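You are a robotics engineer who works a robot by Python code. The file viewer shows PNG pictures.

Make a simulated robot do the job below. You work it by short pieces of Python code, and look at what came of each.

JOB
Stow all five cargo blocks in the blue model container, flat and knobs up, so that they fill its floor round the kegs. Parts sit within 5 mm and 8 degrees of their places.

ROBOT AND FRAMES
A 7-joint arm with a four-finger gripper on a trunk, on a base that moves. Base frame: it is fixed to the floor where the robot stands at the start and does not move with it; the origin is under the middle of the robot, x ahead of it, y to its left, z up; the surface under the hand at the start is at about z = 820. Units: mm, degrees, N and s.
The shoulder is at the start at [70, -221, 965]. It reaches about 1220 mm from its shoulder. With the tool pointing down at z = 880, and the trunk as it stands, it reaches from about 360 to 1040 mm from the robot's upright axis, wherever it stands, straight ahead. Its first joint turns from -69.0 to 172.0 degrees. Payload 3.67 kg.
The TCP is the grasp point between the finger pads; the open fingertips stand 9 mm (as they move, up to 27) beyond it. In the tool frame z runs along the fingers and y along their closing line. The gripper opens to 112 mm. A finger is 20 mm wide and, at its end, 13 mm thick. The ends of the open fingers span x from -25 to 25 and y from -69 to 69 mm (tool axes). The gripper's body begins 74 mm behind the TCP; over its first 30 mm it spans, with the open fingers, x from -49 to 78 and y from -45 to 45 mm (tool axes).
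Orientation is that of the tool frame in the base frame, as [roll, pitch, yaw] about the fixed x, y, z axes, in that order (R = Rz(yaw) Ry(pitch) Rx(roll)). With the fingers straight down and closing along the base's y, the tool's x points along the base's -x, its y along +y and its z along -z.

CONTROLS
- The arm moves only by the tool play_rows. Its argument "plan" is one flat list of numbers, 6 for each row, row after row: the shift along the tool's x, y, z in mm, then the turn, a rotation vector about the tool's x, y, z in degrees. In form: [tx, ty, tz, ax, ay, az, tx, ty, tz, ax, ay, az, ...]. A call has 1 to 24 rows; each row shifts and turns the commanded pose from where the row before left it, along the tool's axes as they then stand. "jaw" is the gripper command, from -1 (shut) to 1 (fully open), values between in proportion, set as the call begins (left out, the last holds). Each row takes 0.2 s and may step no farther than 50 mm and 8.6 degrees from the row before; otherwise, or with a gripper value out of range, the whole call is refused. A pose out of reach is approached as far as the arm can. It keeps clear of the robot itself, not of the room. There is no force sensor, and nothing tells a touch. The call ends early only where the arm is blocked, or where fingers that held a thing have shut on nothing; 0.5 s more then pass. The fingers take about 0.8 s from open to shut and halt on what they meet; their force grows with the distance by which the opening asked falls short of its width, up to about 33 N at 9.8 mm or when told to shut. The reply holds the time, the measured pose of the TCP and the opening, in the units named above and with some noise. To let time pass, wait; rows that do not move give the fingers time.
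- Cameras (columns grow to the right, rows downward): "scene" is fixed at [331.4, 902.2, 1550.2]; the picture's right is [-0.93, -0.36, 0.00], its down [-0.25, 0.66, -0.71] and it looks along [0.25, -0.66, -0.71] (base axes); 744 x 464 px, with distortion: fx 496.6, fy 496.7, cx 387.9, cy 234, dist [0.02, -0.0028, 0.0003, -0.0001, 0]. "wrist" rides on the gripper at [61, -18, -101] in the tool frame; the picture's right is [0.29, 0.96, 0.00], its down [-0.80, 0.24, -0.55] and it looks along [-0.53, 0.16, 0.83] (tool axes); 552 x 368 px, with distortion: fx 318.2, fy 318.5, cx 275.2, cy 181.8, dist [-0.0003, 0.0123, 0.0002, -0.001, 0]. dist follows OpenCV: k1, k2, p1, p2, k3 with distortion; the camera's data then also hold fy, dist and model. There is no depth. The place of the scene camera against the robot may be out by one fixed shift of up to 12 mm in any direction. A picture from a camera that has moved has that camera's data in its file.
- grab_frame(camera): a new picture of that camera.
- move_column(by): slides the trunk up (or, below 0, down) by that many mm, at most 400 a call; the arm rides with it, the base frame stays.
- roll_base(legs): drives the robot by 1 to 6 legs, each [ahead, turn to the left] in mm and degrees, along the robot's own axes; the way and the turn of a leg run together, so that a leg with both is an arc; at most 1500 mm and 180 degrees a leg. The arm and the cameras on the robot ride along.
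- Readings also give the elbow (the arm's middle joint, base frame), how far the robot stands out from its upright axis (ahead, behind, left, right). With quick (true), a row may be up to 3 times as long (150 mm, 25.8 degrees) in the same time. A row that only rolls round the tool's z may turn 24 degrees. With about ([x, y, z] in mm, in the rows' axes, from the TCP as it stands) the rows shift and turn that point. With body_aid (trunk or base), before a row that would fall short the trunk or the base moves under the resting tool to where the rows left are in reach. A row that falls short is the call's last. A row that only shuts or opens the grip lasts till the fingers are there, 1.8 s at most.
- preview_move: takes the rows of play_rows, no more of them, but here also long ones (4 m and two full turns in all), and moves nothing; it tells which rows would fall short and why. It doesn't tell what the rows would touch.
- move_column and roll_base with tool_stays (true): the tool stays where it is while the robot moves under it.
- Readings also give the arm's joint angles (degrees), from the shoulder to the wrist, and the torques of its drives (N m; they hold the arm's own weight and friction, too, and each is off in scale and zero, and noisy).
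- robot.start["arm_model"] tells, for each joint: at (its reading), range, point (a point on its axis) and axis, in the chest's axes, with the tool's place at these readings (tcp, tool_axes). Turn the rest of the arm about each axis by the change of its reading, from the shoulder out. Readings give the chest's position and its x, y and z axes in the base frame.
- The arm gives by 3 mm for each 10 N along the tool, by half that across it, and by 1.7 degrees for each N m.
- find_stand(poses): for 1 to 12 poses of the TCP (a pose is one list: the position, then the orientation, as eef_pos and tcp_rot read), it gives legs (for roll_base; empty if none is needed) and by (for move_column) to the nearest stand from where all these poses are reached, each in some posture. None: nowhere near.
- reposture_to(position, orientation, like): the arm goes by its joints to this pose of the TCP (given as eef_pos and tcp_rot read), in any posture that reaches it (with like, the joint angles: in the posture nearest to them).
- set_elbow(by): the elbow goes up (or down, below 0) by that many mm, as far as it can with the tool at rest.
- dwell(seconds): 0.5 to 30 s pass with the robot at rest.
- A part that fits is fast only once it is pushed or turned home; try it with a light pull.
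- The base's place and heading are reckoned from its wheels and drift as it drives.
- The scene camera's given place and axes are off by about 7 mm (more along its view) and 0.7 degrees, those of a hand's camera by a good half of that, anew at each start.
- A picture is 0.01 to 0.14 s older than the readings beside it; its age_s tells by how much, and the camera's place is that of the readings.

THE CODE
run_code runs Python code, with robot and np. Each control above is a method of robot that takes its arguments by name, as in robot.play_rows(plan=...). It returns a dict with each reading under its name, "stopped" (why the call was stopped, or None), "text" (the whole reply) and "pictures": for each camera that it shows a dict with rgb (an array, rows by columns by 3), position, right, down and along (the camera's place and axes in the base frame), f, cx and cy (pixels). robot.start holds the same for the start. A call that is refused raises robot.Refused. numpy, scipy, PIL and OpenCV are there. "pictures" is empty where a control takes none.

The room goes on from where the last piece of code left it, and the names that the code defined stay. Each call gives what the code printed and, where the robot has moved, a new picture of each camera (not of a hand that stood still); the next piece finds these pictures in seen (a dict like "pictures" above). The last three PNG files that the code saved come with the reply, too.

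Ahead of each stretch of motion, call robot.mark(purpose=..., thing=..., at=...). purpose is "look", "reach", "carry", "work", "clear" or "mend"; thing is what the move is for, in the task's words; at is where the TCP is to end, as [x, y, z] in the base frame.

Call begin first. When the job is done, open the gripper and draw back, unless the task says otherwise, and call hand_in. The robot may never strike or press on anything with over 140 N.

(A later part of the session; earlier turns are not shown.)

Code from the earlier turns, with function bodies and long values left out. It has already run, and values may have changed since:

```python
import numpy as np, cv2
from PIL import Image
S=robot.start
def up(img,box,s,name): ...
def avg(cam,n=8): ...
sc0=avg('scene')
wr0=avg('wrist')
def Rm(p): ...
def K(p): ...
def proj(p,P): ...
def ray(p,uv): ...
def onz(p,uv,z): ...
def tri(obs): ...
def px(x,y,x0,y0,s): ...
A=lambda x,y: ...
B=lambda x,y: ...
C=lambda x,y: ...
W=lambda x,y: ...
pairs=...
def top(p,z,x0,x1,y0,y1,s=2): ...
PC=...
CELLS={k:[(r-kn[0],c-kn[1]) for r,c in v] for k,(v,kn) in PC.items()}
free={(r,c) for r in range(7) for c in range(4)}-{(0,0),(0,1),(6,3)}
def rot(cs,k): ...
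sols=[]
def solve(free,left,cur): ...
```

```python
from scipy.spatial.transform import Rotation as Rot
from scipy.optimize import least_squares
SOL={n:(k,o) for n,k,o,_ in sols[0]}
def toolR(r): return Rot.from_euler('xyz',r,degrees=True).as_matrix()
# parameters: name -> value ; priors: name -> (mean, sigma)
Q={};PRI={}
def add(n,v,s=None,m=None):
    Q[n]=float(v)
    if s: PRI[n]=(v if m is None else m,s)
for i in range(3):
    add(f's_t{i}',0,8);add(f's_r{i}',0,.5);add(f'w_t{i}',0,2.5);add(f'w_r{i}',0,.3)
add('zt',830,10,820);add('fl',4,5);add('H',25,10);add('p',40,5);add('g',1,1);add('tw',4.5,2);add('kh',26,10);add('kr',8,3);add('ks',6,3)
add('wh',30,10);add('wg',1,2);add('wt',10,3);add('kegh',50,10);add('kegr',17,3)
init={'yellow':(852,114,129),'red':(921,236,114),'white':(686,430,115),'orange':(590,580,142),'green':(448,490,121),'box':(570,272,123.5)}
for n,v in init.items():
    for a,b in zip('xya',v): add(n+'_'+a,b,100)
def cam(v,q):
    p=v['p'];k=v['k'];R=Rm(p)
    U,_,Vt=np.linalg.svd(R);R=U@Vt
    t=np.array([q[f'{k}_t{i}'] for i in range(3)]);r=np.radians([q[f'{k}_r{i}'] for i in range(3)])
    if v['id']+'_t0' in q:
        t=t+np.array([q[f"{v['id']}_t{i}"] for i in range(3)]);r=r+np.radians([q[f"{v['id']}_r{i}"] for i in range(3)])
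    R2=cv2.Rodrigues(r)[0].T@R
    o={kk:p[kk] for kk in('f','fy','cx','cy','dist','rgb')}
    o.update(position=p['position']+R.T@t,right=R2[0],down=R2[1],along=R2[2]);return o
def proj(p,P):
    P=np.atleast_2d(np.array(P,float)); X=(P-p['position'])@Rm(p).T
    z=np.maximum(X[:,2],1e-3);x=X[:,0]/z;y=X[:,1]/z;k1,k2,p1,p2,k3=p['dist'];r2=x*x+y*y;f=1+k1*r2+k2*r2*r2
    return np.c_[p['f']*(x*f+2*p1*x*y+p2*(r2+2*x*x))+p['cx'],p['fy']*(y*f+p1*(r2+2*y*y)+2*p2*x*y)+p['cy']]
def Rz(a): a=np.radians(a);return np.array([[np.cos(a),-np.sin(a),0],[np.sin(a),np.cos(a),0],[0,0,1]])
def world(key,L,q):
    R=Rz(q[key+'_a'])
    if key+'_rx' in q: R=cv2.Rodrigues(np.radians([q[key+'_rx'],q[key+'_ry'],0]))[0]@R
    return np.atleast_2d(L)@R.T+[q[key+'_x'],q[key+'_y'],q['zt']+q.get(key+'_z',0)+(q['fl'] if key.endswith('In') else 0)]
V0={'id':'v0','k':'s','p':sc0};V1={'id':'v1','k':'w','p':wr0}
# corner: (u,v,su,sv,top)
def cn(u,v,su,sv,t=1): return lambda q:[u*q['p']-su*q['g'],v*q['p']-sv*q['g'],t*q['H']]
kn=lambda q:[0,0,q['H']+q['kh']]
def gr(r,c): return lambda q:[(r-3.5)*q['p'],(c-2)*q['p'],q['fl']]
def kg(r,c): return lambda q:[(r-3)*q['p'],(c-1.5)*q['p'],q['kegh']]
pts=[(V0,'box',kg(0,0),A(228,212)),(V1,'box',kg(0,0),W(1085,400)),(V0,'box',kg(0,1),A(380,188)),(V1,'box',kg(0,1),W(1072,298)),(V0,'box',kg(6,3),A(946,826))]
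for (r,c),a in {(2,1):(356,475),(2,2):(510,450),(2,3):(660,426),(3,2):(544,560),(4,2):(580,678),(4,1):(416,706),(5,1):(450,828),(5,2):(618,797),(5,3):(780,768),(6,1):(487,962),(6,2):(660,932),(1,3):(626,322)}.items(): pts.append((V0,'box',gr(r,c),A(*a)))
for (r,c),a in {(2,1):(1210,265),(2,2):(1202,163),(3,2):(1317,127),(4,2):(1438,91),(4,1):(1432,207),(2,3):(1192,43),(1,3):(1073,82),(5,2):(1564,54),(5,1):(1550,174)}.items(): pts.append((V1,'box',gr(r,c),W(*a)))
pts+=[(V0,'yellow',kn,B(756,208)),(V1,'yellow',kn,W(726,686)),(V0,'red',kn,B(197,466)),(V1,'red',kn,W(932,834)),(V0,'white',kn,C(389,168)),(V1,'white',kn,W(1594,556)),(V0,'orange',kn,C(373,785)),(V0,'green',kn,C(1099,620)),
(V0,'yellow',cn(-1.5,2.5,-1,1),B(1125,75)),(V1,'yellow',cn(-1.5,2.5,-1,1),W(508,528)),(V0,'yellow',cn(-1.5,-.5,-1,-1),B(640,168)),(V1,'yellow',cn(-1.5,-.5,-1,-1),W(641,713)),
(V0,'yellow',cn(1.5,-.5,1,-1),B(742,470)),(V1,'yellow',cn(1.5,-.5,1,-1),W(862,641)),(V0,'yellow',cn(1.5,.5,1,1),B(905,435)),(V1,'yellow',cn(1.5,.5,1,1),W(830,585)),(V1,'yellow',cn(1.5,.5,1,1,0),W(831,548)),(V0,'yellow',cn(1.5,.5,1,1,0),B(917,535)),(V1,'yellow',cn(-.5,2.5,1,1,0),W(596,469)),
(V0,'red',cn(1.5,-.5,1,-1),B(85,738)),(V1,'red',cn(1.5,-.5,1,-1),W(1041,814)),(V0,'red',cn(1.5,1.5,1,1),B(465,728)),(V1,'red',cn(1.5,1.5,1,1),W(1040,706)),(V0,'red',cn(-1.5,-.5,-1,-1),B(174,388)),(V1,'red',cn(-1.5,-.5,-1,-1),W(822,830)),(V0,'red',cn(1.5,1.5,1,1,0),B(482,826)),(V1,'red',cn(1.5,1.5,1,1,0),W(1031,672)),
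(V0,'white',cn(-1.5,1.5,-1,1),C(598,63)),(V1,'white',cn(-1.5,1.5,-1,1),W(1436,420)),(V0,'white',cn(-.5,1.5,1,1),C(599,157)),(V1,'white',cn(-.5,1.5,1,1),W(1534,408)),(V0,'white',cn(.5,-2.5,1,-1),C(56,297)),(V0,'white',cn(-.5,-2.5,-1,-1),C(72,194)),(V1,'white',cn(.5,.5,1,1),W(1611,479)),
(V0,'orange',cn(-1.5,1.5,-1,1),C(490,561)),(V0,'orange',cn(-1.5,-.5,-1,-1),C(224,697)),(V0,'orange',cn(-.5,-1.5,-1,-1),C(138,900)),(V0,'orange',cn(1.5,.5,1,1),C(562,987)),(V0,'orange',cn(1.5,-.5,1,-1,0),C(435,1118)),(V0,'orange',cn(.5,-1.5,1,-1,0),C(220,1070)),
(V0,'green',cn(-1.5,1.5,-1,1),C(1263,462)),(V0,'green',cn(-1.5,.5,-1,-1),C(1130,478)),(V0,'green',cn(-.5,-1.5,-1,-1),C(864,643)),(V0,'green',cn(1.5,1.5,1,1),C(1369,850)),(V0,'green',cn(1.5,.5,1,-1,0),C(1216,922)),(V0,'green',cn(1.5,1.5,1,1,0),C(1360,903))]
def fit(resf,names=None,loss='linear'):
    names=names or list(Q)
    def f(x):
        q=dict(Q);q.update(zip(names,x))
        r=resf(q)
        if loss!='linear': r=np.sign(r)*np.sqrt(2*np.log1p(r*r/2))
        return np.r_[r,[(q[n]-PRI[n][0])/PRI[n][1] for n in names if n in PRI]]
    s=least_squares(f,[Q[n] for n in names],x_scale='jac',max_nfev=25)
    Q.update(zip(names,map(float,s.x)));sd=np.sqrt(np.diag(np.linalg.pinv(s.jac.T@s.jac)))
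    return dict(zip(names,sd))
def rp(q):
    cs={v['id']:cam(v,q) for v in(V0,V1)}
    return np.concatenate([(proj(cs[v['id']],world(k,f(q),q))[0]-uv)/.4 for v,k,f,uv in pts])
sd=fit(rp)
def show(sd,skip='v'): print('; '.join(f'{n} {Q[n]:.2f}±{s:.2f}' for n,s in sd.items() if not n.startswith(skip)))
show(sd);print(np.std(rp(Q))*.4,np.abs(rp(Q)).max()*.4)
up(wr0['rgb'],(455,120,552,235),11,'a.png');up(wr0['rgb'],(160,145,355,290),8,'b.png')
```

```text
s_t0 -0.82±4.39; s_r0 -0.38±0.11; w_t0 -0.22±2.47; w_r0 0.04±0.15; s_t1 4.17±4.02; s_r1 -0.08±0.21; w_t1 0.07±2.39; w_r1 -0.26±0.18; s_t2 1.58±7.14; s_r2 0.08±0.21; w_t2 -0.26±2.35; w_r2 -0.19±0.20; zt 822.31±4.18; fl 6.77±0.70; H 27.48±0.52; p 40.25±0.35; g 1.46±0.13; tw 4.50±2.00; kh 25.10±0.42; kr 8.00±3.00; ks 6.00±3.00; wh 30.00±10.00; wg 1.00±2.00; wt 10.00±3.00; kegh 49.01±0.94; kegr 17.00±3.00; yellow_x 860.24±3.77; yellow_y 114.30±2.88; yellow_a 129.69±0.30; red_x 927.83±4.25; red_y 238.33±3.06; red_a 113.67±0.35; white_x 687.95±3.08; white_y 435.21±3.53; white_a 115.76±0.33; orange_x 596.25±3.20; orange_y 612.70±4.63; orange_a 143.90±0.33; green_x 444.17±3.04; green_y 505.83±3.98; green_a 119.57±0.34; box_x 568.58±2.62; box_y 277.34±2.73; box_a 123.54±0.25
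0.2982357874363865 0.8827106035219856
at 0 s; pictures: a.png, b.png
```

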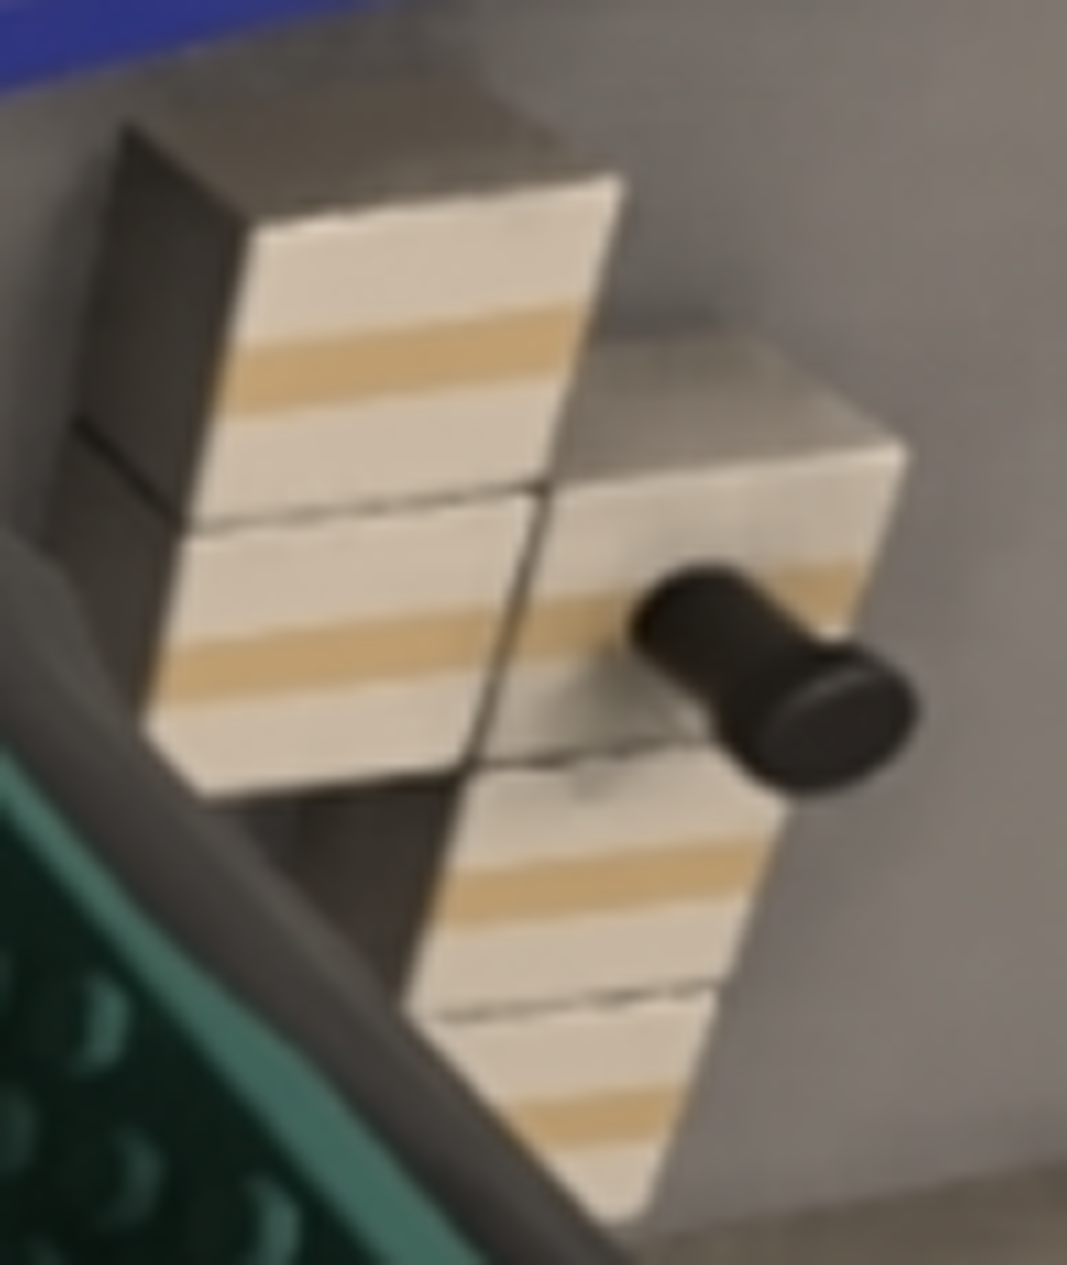

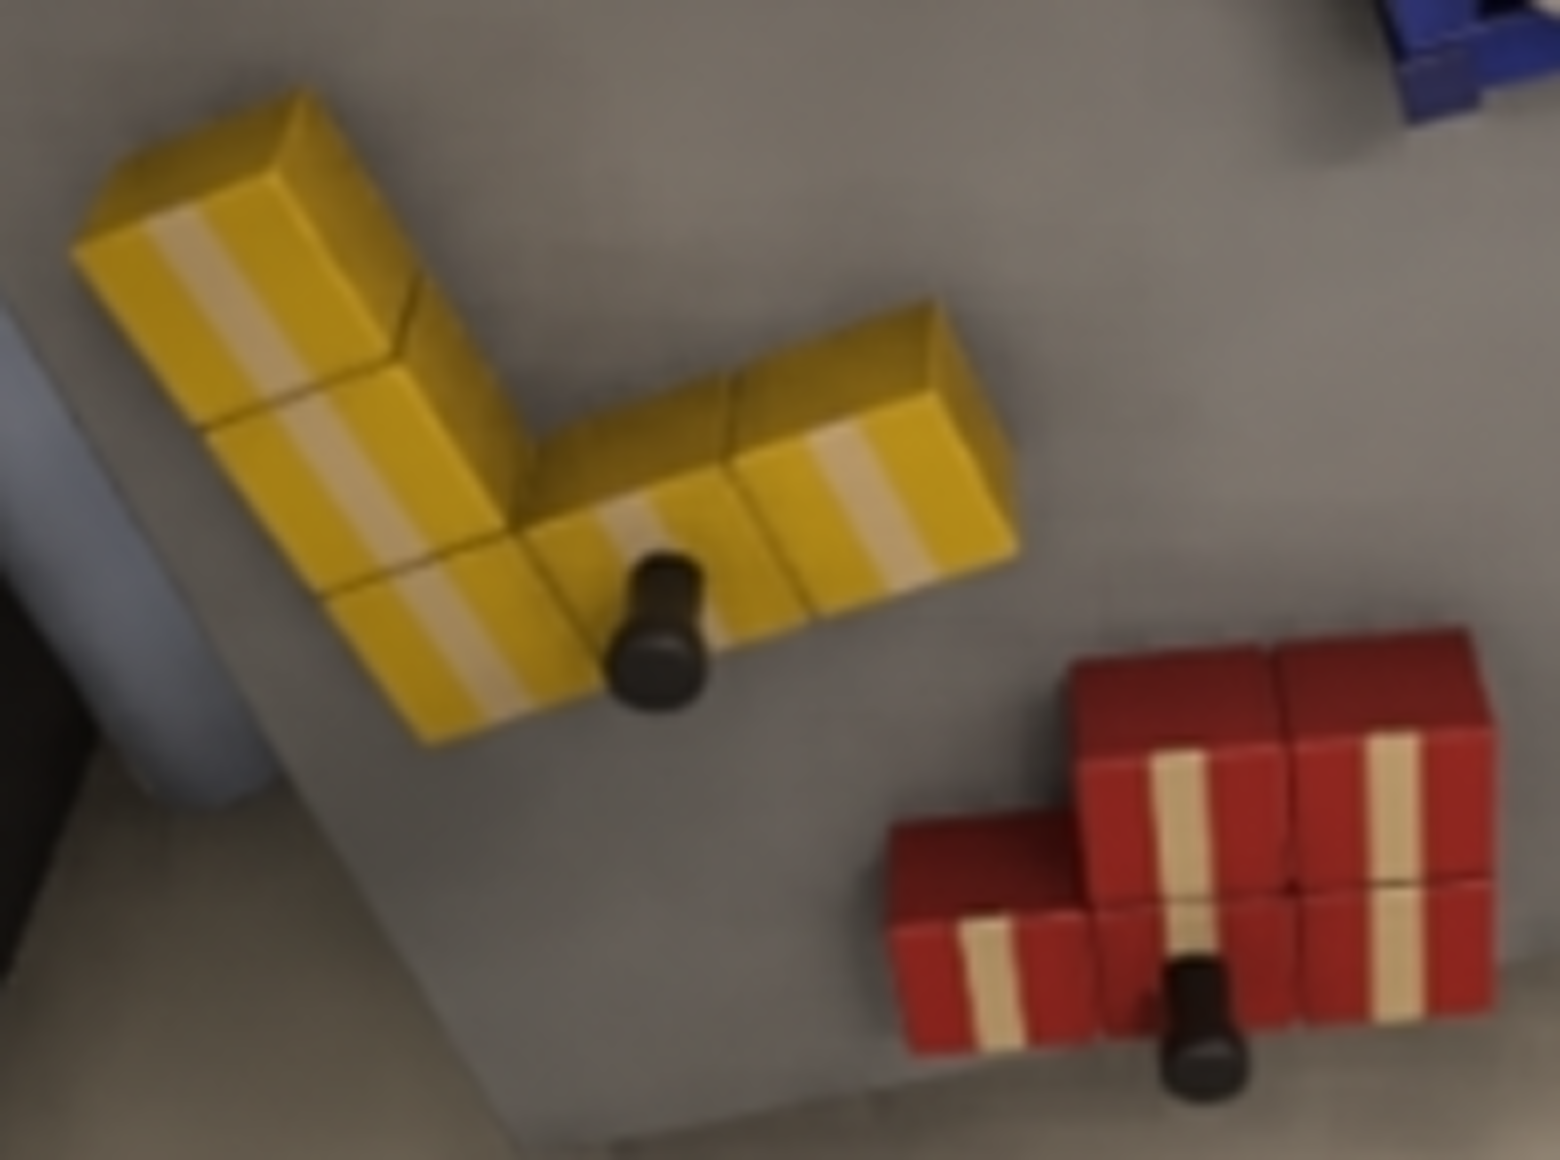

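```python
from scipy.ndimage import map_coordinates, gaussian_filter1d
c0=cam(V0,Q);c1=cam(V1,Q)
def tobox(P): return (np.atleast_2d(P)-[Q['box_x'],Q['box_y'],Q['zt']])@Rz(Q['box_a'])
for a,b in(((181,3),W(515,712)),((221,148),W(432,935))):
    d0=ray(c0,a)[0][:2];d1=ray(c1,b)[0][:2]
    t=np.linalg.solve(np.c_[d0,-d1],c1['position'][:2]-c0['position'][:2]);P=c0['position'][:2]+t[0]*d0
    print('room corner',P,tobox([*P,820]))
print('table corner',tobox(onz(c1,W(676,866),Q['zt'])),tobox(onz(c0,[(222,153),(419,129),(560,426)],Q['zt'])))
for n in PC: print(n,tobox(world(n,[0,0,0],Q)).round())
print('inner top corner',tobox(tri([(c0,A(135,212)),(c1,W(1033,447))])[0]))
print(tobox(onz(c0,[A(733,122),A(340,1060),A(1058,928)],Q['zt']+34)))
TAPE={'yellow':1,'red':1,'white':0,'orange':1,'green':0}
# a model point is linear in these sizes
DIM=['p','g','H','tw','fl','wh','wg','wt']
def L(**k):
    M=np.zeros((3,len(DIM)))
    for n,v in k.items(): M[:,DIM.index(n)]=v
    return M
def base(key): return key.replace('In','').split('@')[0]
E=np.eye(3)
def model(key):
    out=[]  # (M, direction, kind)
    if key=='box':
        for r in range(1,7):
            for t in np.arange(-1.9,2,.2):
                if abs(t-round(t))>.05: out.append((L(p=[r-3.5,t,0],fl=E[2]),E[1],'grid'))
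        for c in range(1,4):
            for t in np.arange(-3.4,3.5,.2): out.append((L(p=[t,c-2,0],fl=E[2]),E[0],'grid'))
        for ax,h,h2 in((0,3.5,2),(1,2,3.5)):
            for s in(-1,1):
                n=s*E[ax];d=E[1-ax]
                for t in np.arange(-h2+.2,h2-.1,.2):
                    out.append((L(p=n*h+d*t,wg=n,wh=E[2]),d,'win'))
                    out.append((L(p=n*h+d*t,wg=n,fl=E[2]),d,'wfl'))
                    out.append((L(p=n*h+d*t,wg=n,wt=n,wh=E[2]),d,'wout'))
    else:
        cs=CELLS[base(key)];ta=TAPE[base(key)]
        for c in cs:
            c3=np.array([*c,0.])
            for t in np.linspace(-.36,.36,7):
                for ax in(0,1):
                    for s in(-1,1):
                        n=s*E[ax];d=E[1-ax];nb=tuple((c3+n)[:2].astype(int))
                        if nb in cs:
                            if s>0: out.append((L(p=c3+n/2+d*t,H=E[2]),d,'seam'))
                        else:
                            out.append((L(p=c3+n/2+d*t,g=-n,H=E[2]),d,'top'))
                            if base(key)!='white': out.append((L(p=c3+n/2+d*t,g=-n),d,'bot'))
                for s in(-1,1): out.append((L(p=c3+E[ta]*t,tw=s*E[1-ta],H=E[2]),E[ta],'tape'))
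    return np.array([o[0] for o in out]),np.array([o[1] for o in out]),np.array([o[2] for o in out])
def dims(q): return np.array([q[n] for n in DIM])
def boxes(key,q):
    p=q['p'];o=[]
    if key=='box':
        a=3.5*p+q['wg'];b=2*p+q['wg'];w=q['wt'];e=.25
        for s in(-1,1):
            o.append(([s*(a+w/2),0,q['wh']/2],[w/2-e,b+w,q['wh']/2-e]));o.append(([0,s*(b+w/2),q['wh']/2],[a+w,w/2-e,q['wh']/2-e]))
        for r,c in((0,0),(0,1),(6,3)): o.append(([(r-3)*p,(c-1.5)*p,25],[20,20,26]))
    else:
        cs=CELLS[base(key)];h=p/2-q['g']-.25
        for c in cs:
            o.append(([c[0]*p,c[1]*p,q['H']/2],[h,h,q['H']/2-.25]))
            for d in((1,0),(0,1)):
                if (c[0]+d[0],c[1]+d[1]) in cs:o.append(([(c[0]+d[0]/2)*p,(c[1]+d[1]/2)*p,q['H']/2],[h,h,q['H']/2-.25]))
        o.append(([0,0,q['H']+13],[10.5,10.5,14]))
    return o
def frame(key,q):
    w=world(key,np.r_[[np.zeros(3)],E],q);return w[0],(w[1:]-w[0]).T
def hidden(P,cpos,keys,q):
    h=np.zeros(len(P),bool)
    for k in keys:
        o,R=frame(k,q);a=(P-o)@R;d=(cpos-o)@R-a;d[np.abs(d)<1e-9]=1e-9
        for c,s in boxes(k,q):
            t1=(np.array(c)-s-a)/d;t2=(np.array(c)+s-a)/d
            lo=np.minimum(t1,t2).max(1);hi=np.maximum(t1,t2).min(1);h|=(hi>lo)&(hi>0)&(lo<1)
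    return h
def detect(v,rad=2.0,keys=None):
    c=cam(v,Q);im=(v['p']['rgb']/255.)**1.6*255;Hh,Ww=im.shape[:2];v.setdefault('obs',{})
    for key in keys or v['keys']:
        M,D,kd=model(key);Lc=M@dims(Q);P=world(key,Lc,Q);uv=proj(c,P);t=proj(c,world(key,Lc+D,Q))-uv
        t/=np.linalg.norm(t,axis=1)[:,None]+1e-12;n=np.c_[-t[:,1],t[:,0]]
        ok=(uv[:,0]>5)&(uv[:,0]<Ww-6)&(uv[:,1]>5)&(uv[:,1]<Hh-6)&((P-c['position'])@c['along']>20)
        ok&=~hidden(P,c['position'],v['keys'],Q)
        if v.get('mask') is not None:
            i=np.clip(uv,0,[Ww-1,Hh-1]).astype(int);ok&=v['mask'][i[:,1],i[:,0]]==0
        s=np.arange(-rad-3,rad+3.01,.25);res=[]
        for i in np.where(ok)[0]:
            g=uv[i]+s[:,None,None]*n[i]+np.array([-1.5,-.75,0,.75,1.5])[None,:,None]*t[i]
            pr=np.stack([map_coordinates(im[...,ch],[g[...,1],g[...,0]],order=1,mode='nearest').mean(1) for ch in range(3)],1)
            if kd[i] in('grid','seam'): r=gaussian_filter1d(pr.mean(1),3,order=2,mode='nearest',truncate=5)*16;th=.8
            else: r=np.linalg.norm(gaussian_filter1d(pr,2.5,axis=0,order=1,mode='nearest'),axis=1)*4;th=4
            j=12+np.argmax(r[12:-12])
            if r[j]<th or r[j]<r[j-1] or r[j]<r[j+1]: continue
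            o=s[j]+.25*.5*(r[j-1]-r[j+1])/(r[j-1]-2*r[j]+r[j+1]-1e-9);res.append((i,o))
        if len(res)>3:
            I=np.array([a for a,b in res]);o=np.array([b for a,b in res])
            v['obs'][key]=dict(M=M[I],uv=uv[I]+o[:,None]*n[I],n=n[I],kd=kd[I],sg=np.array([SG[k] for k in kd[I]])*np.hypot(1,150/np.linalg.norm(P[I]-c['position'],axis=1)))
        else: v['obs'].pop(key,None)
SG=dict(grid=.3,seam=.4,tape=.3,top=.45,bot=.7,win=.6,wfl=.7,wout=.8)
def rv(v,q,keys=None):
    c=cam(v,q);d=dims(q)
    return np.concatenate([np.zeros(0)]+[((proj(c,world(k,o['M']@d,q))-o['uv'])*o['n']).sum(1)/o['sg'] for k,o in v['obs'].items() if keys is None or k in keys])
def overlay(v,name,s=3,box=None):
    c=cam(v,Q);im=v['p']['rgb'];x0,y0,x1,y1=box or(0,0,im.shape[1],im.shape[0])
    im=cv2.resize(im[y0:y1,x0:x1],None,fx=s,fy=s,interpolation=cv2.INTER_CUBIC)
    f=lambda u:tuple(np.round(np.clip((u-[x0,y0]+.5)*s-.5,-1e4,1e4)).astype(int).tolist())
    for k in v['keys']:
        M,D,kd=model(k);P=world(k,M@dims(Q),Q);ok=~hidden(P,c['position'],v['keys'],Q)&((P-c['position'])@c['along']>20)
        for u in proj(c,P[ok]) if ok.any() else []: cv2.circle(im,f(u),2,(255,0,255),-1)
        if k!='box':
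            a=np.linspace(0,6.28,20)
            for u in proj(c,world(k,np.c_[Q['kr']*np.cos(a),Q['kr']*np.sin(a),a*0+Q['H']+Q['kh']],Q)):cv2.circle(im,f(u),1,(0,255,255),-1)
        if k in v.get('obs',{}):
            for u in v['obs'][k]['uv']: cv2.circle(im,f(u),1,(0,255,0),-1)
    if v.get('mask') is not None:
        m=cv2.resize(v['mask'][y0:y1,x0:x1],None,fx=s,fy=s,interpolation=cv2.INTER_NEAREST)
        cv2.drawContours(im,cv2.findContours(m,cv2.RETR_LIST,cv2.CHAIN_APPROX_SIMPLE)[0],-1,(255,255,0),1)
    Image.fromarray(im).save(name)
def polymask(polys,s=3,shape=(368,552)):
    m=np.zeros(shape,np.uint8)
    for p in polys: cv2.fillPoly(m,[(np.array(p)/s).round().astype(np.int32)],1)
    return cv2.dilate(m,np.ones((7,7),np.uint8))
V0['keys']=V1['keys']=['box']+list(PC)
V1['mask']=polymask([[(1205,598),(1283,478),(1350,490),(1420,585),(1550,720),(1656,750),(1656,1104),(1220,1104),(1108,745),(1170,650)]])
Q['wh']=34;VS=[V0,V1]
def rall(q): return np.concatenate([rv(v,q) for v in VS]+[rp(q)*.5])
for rad in(3,1.5):
    for v in VS: detect(v,rad)
    sd=fit(rall,loss='c')
show(sd);print([np.median(np.abs(rv(v,Q))) for v in VS])
overlay(V0,'a.png',4,(210,120,500,440));overlay(V1,'b.png')
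```

```text
room corner [1184.4263052   -16.77599621] [[-585.40032511 -350.82427859   -2.31280582]]
room corner [1190.61756489  -14.25257335] [[-586.7176593  -357.37897081   -2.31280582]]
table corner [[-396.85646957 -323.73475664    0.        ]] [[-400.08433048 -327.06174246    0.        ]
 [-394.44814838  167.05592087    0.        ]
 [ 401.80149     166.4115856     0.        ]]
yellow [[-297. -153.    0.]]
red [[-231. -278.    0.]]
white [[  66. -187.    0.]]
orange [[ 264. -208.    0.]]
green [[259. -23.   0.]]
inner top corner [[-142.0318723   -82.68051793   34.1620096 ]]
[[-143.17242544   80.08905016   34.        ]
 [ 141.10962244  -80.63464652   34.        ]
 [ 140.5819438    80.64915892   34.        ]]
s_t0 -5.34±4.06; s_r0 -0.58±0.03; w_t0 -0.04±2.47; w_r0 -0.14±0.06; s_t1 -0.75±3.57; s_r1 0.20±0.17; w_t1 -0.62±2.38; w_r1 0.02±0.14; s_t2 -0.28±7.10; s_r2 -0.05±0.17; w_t2 -0.03±2.35; w_r2 -0.17±0.20; zt 824.02±4.00; fl 7.66±0.29; H 28.70±0.31; p 40.00±0.34; g 0.93±0.04; tw 4.69±0.05; kh 24.62±0.76; kr 8.00±3.00; ks 6.00±3.00; wh 34.62±0.44; wg 0.35±0.10; wt 11.70±0.18; kegh 49.42±1.14; kegr 17.00±3.00; yellow_x 858.15±3.57; yellow_y 115.78±2.73; yellow_a 129.75±0.25; red_x 925.82±4.03; red_y 239.82±2.95; red_a 113.68±0.26; white_x 687.90±2.93; white_y 436.09±3.45; white_a 115.87±0.25; orange_x 596.84±3.09; orange_y 612.70±4.58; orange_a 143.64±0.25; green_x 443.97±2.94; green_y 506.04±3.87; green_a 119.71±0.25; box_x 568.47±2.47; box_y 277.83±2.63; box_a 123.65±0.24
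[np.float64(0.3357340714373132), np.float64(0.3596444710715751)]
at 0 s; pictures: a.png, b.png
```

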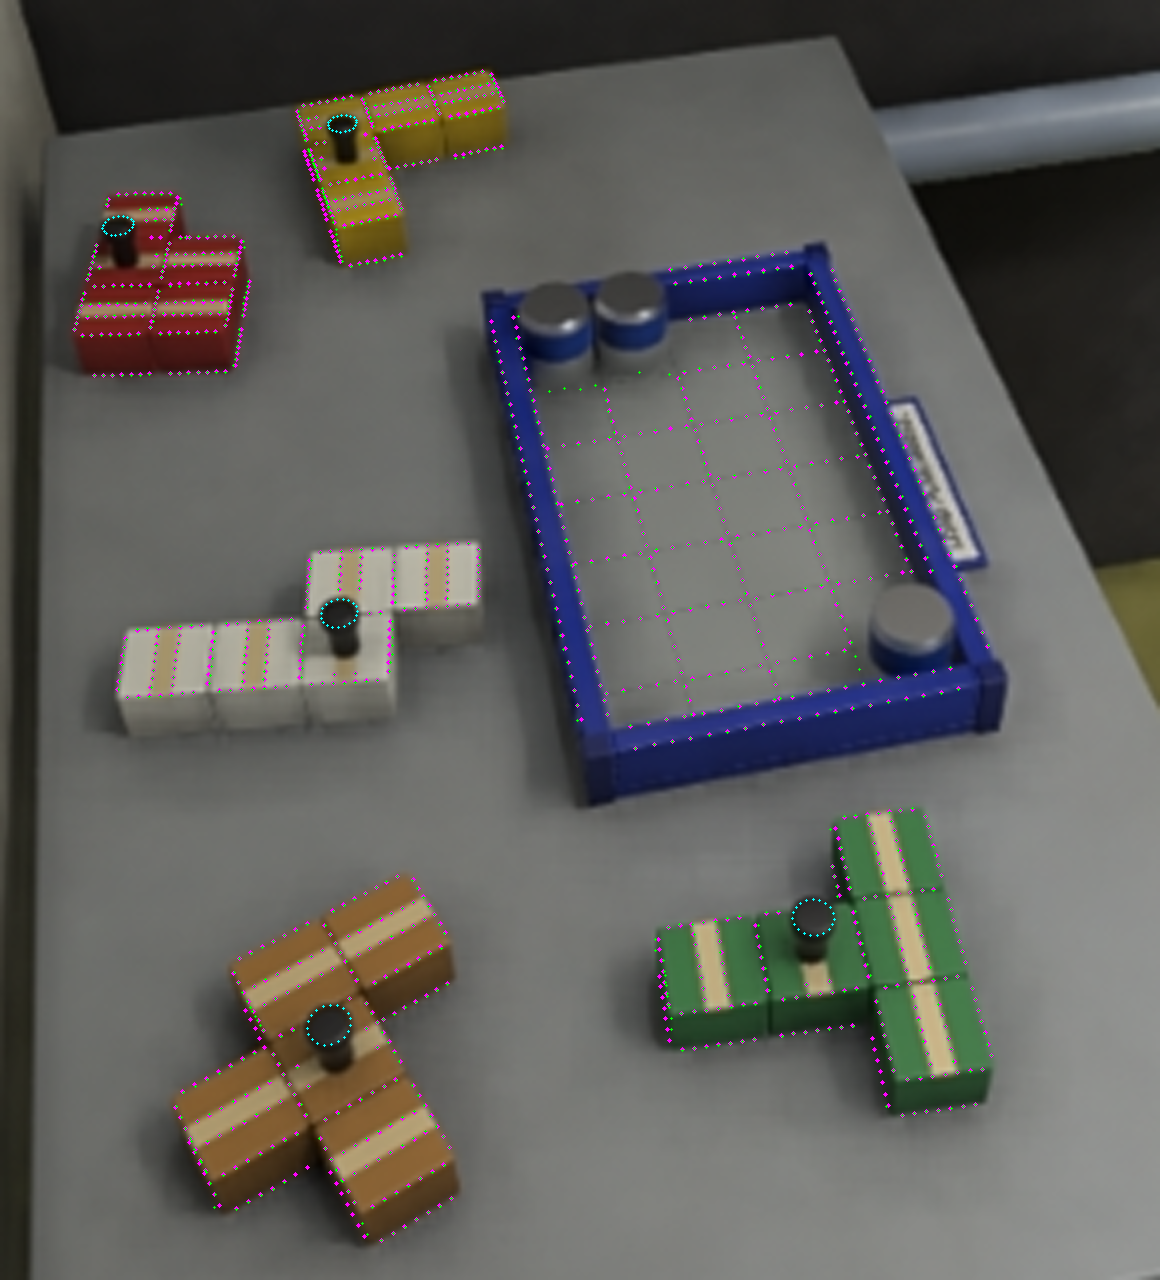

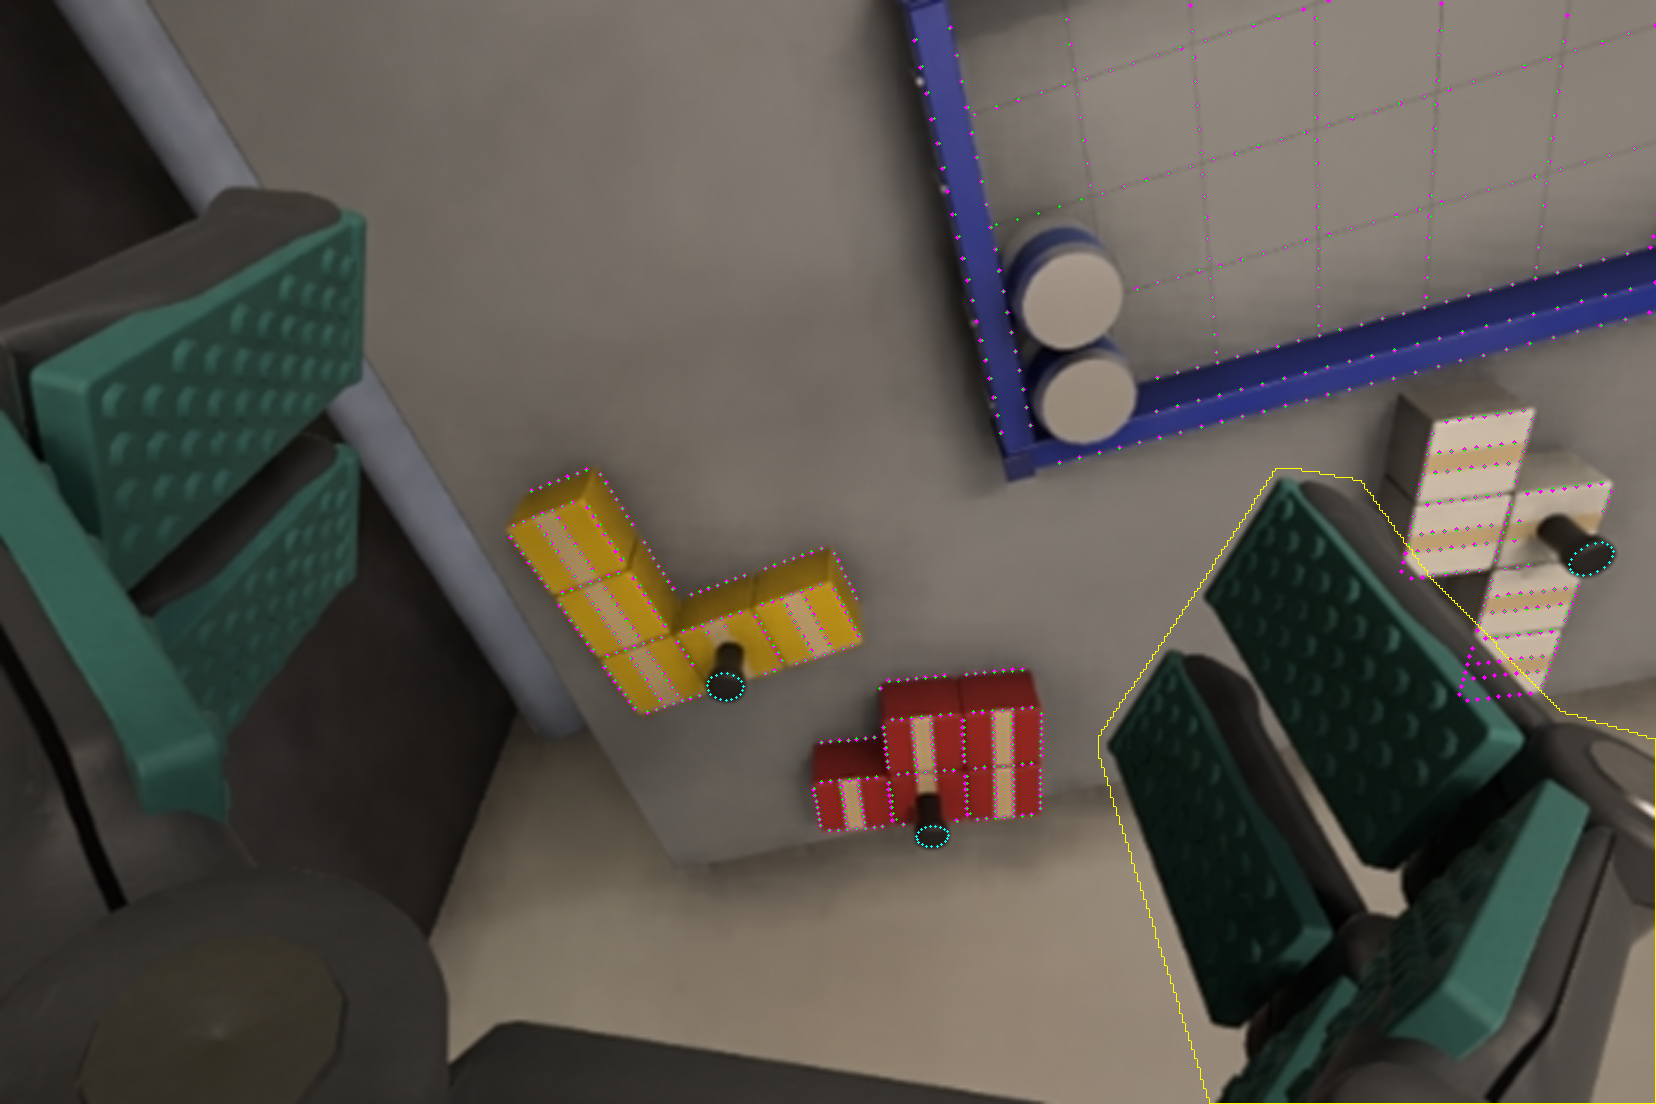

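```python
R0=toolR(S['tcp_rot']);P0=np.array(S['eef_pos'])
print('cam in tool',(wr0['position']-P0)@R0,Rm(wr0)@R0)
tips=np.array([[25,-56,9],[5,-56,9],[-5,-56,9],[-25,-56,9],[25,56,9],[5,56,9],[-5,56,9],[-25,56,9]])
tuv=np.array([W(365,217),W(363,380),W(359,452),W(357,577),W(1283,479),W(1205,598),W(1170,652),W(1108,745)])
print((proj(wr0,tips@R0.T+P0)-tuv).round(1))
print(((onz(wr0,tuv,P0[2]-9)-P0)@R0).round(1))
def Rpsi(psi): return Rz(psi)@np.diag([-1.,1,-1])
def eul(R): return Rot.from_matrix(R).as_euler('xyz',degrees=True).tolist()
def goal(n,q=Q):
    k,(r,c)=SOL[n];return world('box',[(r-3)*q['p'],(c-1.5)*q['p'],q['fl']],q)[0],q['box_a']+90*k
CP=P0.copy();CR=Rpsi(0)
def mkrows(poses,P=None,R=None):
    P=CP if P is None else P;R=CR if R is None else R;rows=[]
    for p,r in poses:
        rows+=list(R.T@(np.array(p)-P))+list(Rot.from_matrix(R.T@r).as_rotvec(degrees=True));P=np.array(p,float);R=r
    return [float(x) for x in rows]
seq=[]
for n,ps in(('yellow',10),('orange',45),('red',33),('green',120),('white',116)):
    g,a=goal(n);k=world(n,[0,0,62],Q)[0];d=a-Q[n+'_a'];print(n,k.round(),g.round(),round(d,1))
    seq+=[(k+[0,0,70],Rpsi(ps)),(k,Rpsi(ps)),(g+[0,0,130],Rpsi(ps+d)),(g+[0,0,62],Rpsi(ps+d))]
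print(robot.preview_move(plan=mkrows(seq[:12]))['text'])
print(robot.preview_move(plan=mkrows(seq[8:]))['text'])
```

```text
cam in tool [  60.7         -19.02456526 -100.53335723] [[ 2.88900000e-01  9.57400811e-01  3.70979358e-04]
 [-7.97100000e-01  2.40866547e-01 -5.53580452e-01]
 [-5.30100000e-01  1.59646769e-01  8.32779904e-01]]
[[ 14.  -16. ]
 [ 11.7 -14.4]
 [ 11.7 -14.1]
 [  9.9 -13.2]
 [  8.1 -14.3]
 [  7.5 -12.8]
 [  7.4 -12.6]
 [  7.  -11. ]]
[[ 18.4 -60.2   8.9]
 [ -1.9 -59.8   8.9]
 [-12.4 -60.    8.9]
 [-32.9 -59.7   8.9]
 [ 18.5  56.5   9.1]
 [ -1.9  56.4   9.1]
 [-12.3  56.4   9.1]
 [-32.6  56.1   9.1]]
yellow [858. 116. 886.] [519. 389. 832.] 83.9
orange [597. 613. 886.] [585. 289. 832.] 70.0
red [926. 240. 886.] [507. 333. 832.] 100.0
green [444. 506. 886.] [574. 233. 832.] 3.9
white [688. 436. 886.] [596. 200. 832.] 7.8
would fall short: row 5, 6, 7 (row 5: the arm would meet the robot's body; short by 143.0 mm and 28.0 degrees; another posture of the arm reaches the last pose; with body_aid the robot looks for a place from which the rows are in reach)
would fall short: row 5, 6 (row 5: the arm would meet the robot's body; short by 36.0 mm and 2.0 degrees; another posture of the arm reaches the last pose; with body_aid the robot looks for a place from which the rows are in reach)
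at 0 s; pictures: scene, wrist
```

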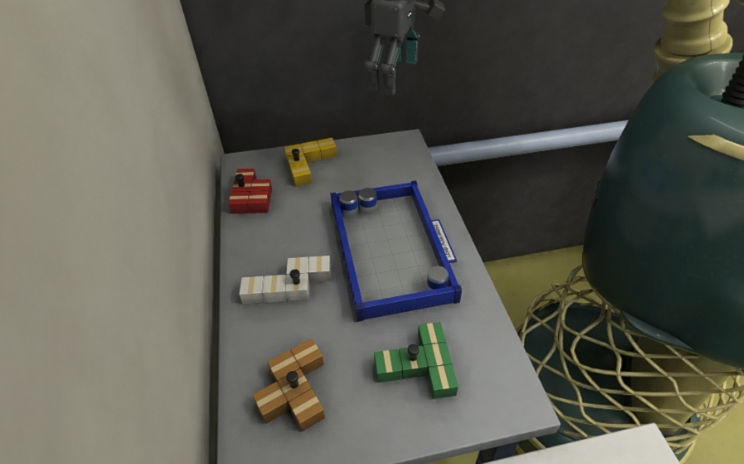

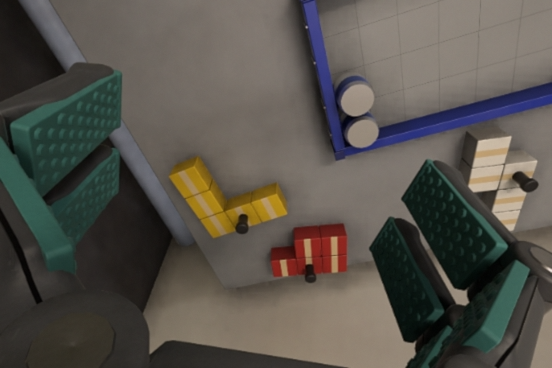

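```python
poses=[list(map(float,p))+eul(r) for p,r in seq[1::2]]+[list(map(float,seq[i][0]))+eul(seq[i][1]) for i in(4,12)]
print(robot.find_stand(poses=poses)['text'])
# emulate a turned base by turning the targets the other way
for turn in(15,25,33,42):
    T=Rz(-turn);s2=[(T@p,T@r) for p,r in seq]
    print(turn,robot.preview_move(plan=mkrows(s2[:12]))['text'],'|',robot.preview_move(plan=mkrows(s2[8:]))['text'])
```

```text
legs: [[0.0, 63.4], [167.7, 0.0], [0.0, -48.4]]
by: 0.0
15 would fall short: row 5, 6 (row 5: the arm would meet the robot's body; short by 11.0 mm and 2.0 degrees; another posture of the arm reaches the last pose; with body_aid the robot looks for a place from which the rows are in reach) | every row is in reach
25 every row is in reach | every row is in reach
33 every row is in reach | every row is in reach
42 every row is in reach | every row is in reach
at 0 s; pictures: scene, wrist
```

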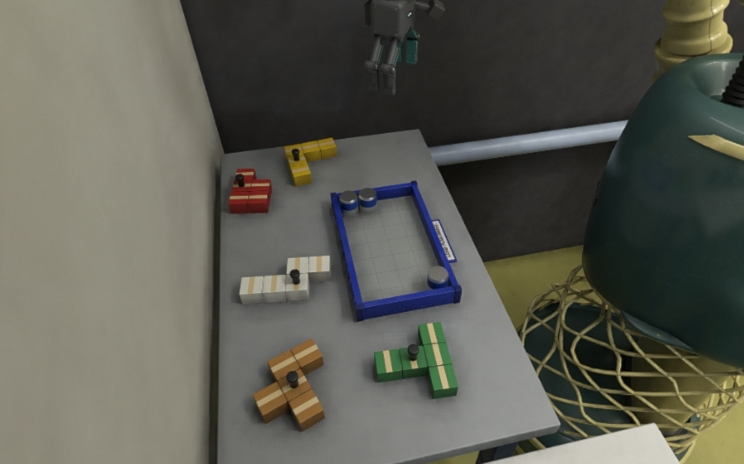

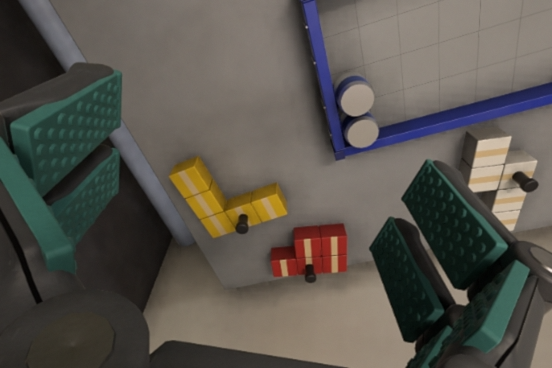

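```python
robot.mark(purpose='reach',thing='orange cargo block',at=(Rz(32)@P0).round().tolist())
r=robot.roll_base(legs=[[0,32]]);print(r['text'])
```

```text
t: 2.0
eef_pos: [481.9, 415.1, 1096.9]
tcp_rot: [180.0, 0.0, -147.8]
width: 112.1
joint angles: [164.7, -6.0, 30.6, 94.6, -3.0, -69.3, 32.1]
joint torques: [29.3, 14.03, 3.64, -17.64, -0.15, -0.01, -0.15]
elbow: [279.0, -3.4, 1453.4]
trunk travel left (down, up): [-413.0, 427.0]
robot x, y, heading: [-3.4, -1.8, 32.4]
stands out: [692.0, 280.0, 300.0, 300.0]
chest position: [0.4, -0.2, 965.3]
chest axes: [[0.8461, 0.533, -0.0001], [-0.533, 0.8461, 0.0005], [0.0003, -0.0004, 1.0]]
at 2 s; pictures: scene, wrist
```

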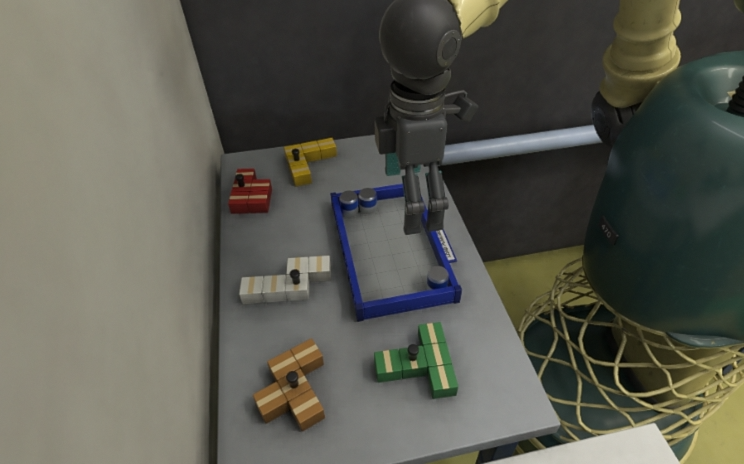

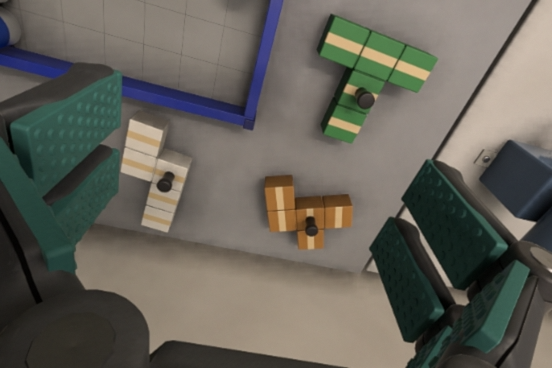

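```python
import time
MOPEN=polymask([[(1205,598),(1283,478),(1350,490),(1420,585),(1550,720),(1656,750),(1656,1104),(1220,1104),(1108,745),(1170,650)],[(0,300),(225,185),(320,190),(368,215),(360,580),(230,740),(260,865),(430,920),(450,1104),(0,1104)]])
V1['mask']=MOPEN
NV=[2];CT=[]
def newview(keys,mask,r=None,n=5,st=.25,sr=.05):
    v={'id':f'v{NV[0]}','k':'w','p':avg('wrist',n),'keys':list(keys),'mask':mask};NV[0]+=1
    for i in range(3): add(f"{v['id']}_t{i}",0,st);add(f"{v['id']}_r{i}",0,sr)
    if r is not None:
        v['r']={k:r[k] for k in('eef_pos','tcp_rot','width')};R=toolR(r['tcp_rot'])
        CT.append(((v['p']['position']-r['eef_pos'])@R,Rm(v['p'])@R))
    return v
KEYS=['box']+list(PC)
V2=newview(KEYS,MOPEN,r);print(CT[-1])
print(robot.grab_frame(camera='wrist')['text'])
for i in range(3): add(f'v1_t{i}',0,2.5);add(f'v1_r{i}',0,.3)
add('tipz',9,1.);add('tipx',25,.4);add('tipg',5,.4);add('tipy',56,.6)
VT={'id':'none','k':'w','p':V2['p']};RT=toolR(r['tcp_rot']);PT=np.array(r['eef_pos'])
def rtip(q):
    t=np.array([[x,s*q['tipy'],q['tipz']] for s in(-1,1) for x in(q['tipx'],q['tipg'],-q['tipg'],-q['tipx'])])
    return (proj(cam(VT,q),t@RT.T+PT)-tuv).ravel()/.8
pts2=[(V2,'orange',kn,np.array([311.3,228.])),(V2,'white',kn,np.array([164,183.5])),(V2,'green',kn,np.array([365.8,99.5]))]
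def rp2(q):
    c=cam(V2,q);return np.concatenate([(proj(c,world(k,f(q),q))[0]-uv)/1. for v,k,f,uv in pts2])
def rall(q): return np.concatenate([rv(v,q) for v in VS]+[rp(q)*.5,rtip(q),rp2(q)])
t=time.time();sd=fit(rall);VS.append(V2)
for rad in(3,1.5):
    detect(V2,rad);sd=fit(rall,loss='c')
show(sd,'#');print([np.median(np.abs(rv(v,Q))) for v in VS],rtip(Q).round(1),time.time()-t)
overlay(V2,'a.png');up(V2['p']['rgb'],(160,0,310,140),9,'b.png')
```

```text
(array([  62.21525847,  -19.79094777, -101.2       ]), array([[ 0.28770741,  0.95771567, -0.0022    ],
       [-0.79785861,  0.23840901, -0.5537    ],
       [-0.52966912,  0.16101748,  0.8327    ]]))
taken
s_t0 -2.63±1.53; s_r0 -0.55±0.02; w_t0 3.62±0.26; w_r0 -0.24±0.06; s_t1 9.31±1.48; s_r1 0.13±0.09; w_t1 -4.53±0.54; w_r1 0.04±0.09; s_t2 -8.74±4.26; s_r2 -0.10±0.09; w_t2 1.39±1.20; w_r2 -0.06±0.09; zt 818.17±2.81; fl 7.57±0.24; H 28.91±0.26; p 40.28±0.26; g 0.90±0.03; tw 4.73±0.04; kh 24.22±0.70; kr 8.00±3.00; ks 6.00±3.00; wh 34.63±0.35; wg 0.46±0.08; wt 11.74±0.14; kegh 49.65±1.10; kegr 17.00±3.00; yellow_x 856.15±2.89; yellow_y 121.82±1.79; yellow_a 129.83±0.14; red_x 924.14±3.28; red_y 246.88±1.27; red_a 113.76±0.16; white_x 684.19±1.73; white_y 444.19±0.89; white_a 115.94±0.13; orange_x 592.07±1.25; orange_y 622.08±1.84; orange_a 143.73±0.14; green_x 438.43±0.58; green_y 514.44±1.17; green_a 119.71±0.13; box_x 564.13±1.04; box_y 284.63±0.72; box_a 123.76±0.12; v2_t0 -0.03±0.25; v2_r0 -0.01±0.05; v2_t1 -0.02±0.25; v2_r1 -0.00±0.05; v2_t2 -0.01±0.25; v2_r2 0.00±0.05; v1_t0 2.54±2.01; v1_r0 0.07±0.08; v1_t1 0.01±0.84; v1_r1 0.03±0.07; v1_t2 -0.07±0.56; v1_r2 -0.19±0.06; tipz 8.39±0.93; tipx 24.95±0.24; tipg 5.06±0.17; tipy 56.39±0.47
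[np.float64(0.33966255297453607), np.float64(0.3689267288738946), np.float64(0.34946037453733503)] [ 1.   0.  -0.4  0.2  0.3  0.2 -0.6 -0.3 -0.1 -0.3 -0.  -0.1 -0.  -0.2
  0.2  0.3] 4.822978258132935
at 2 s; pictures: a.png, b.png
```

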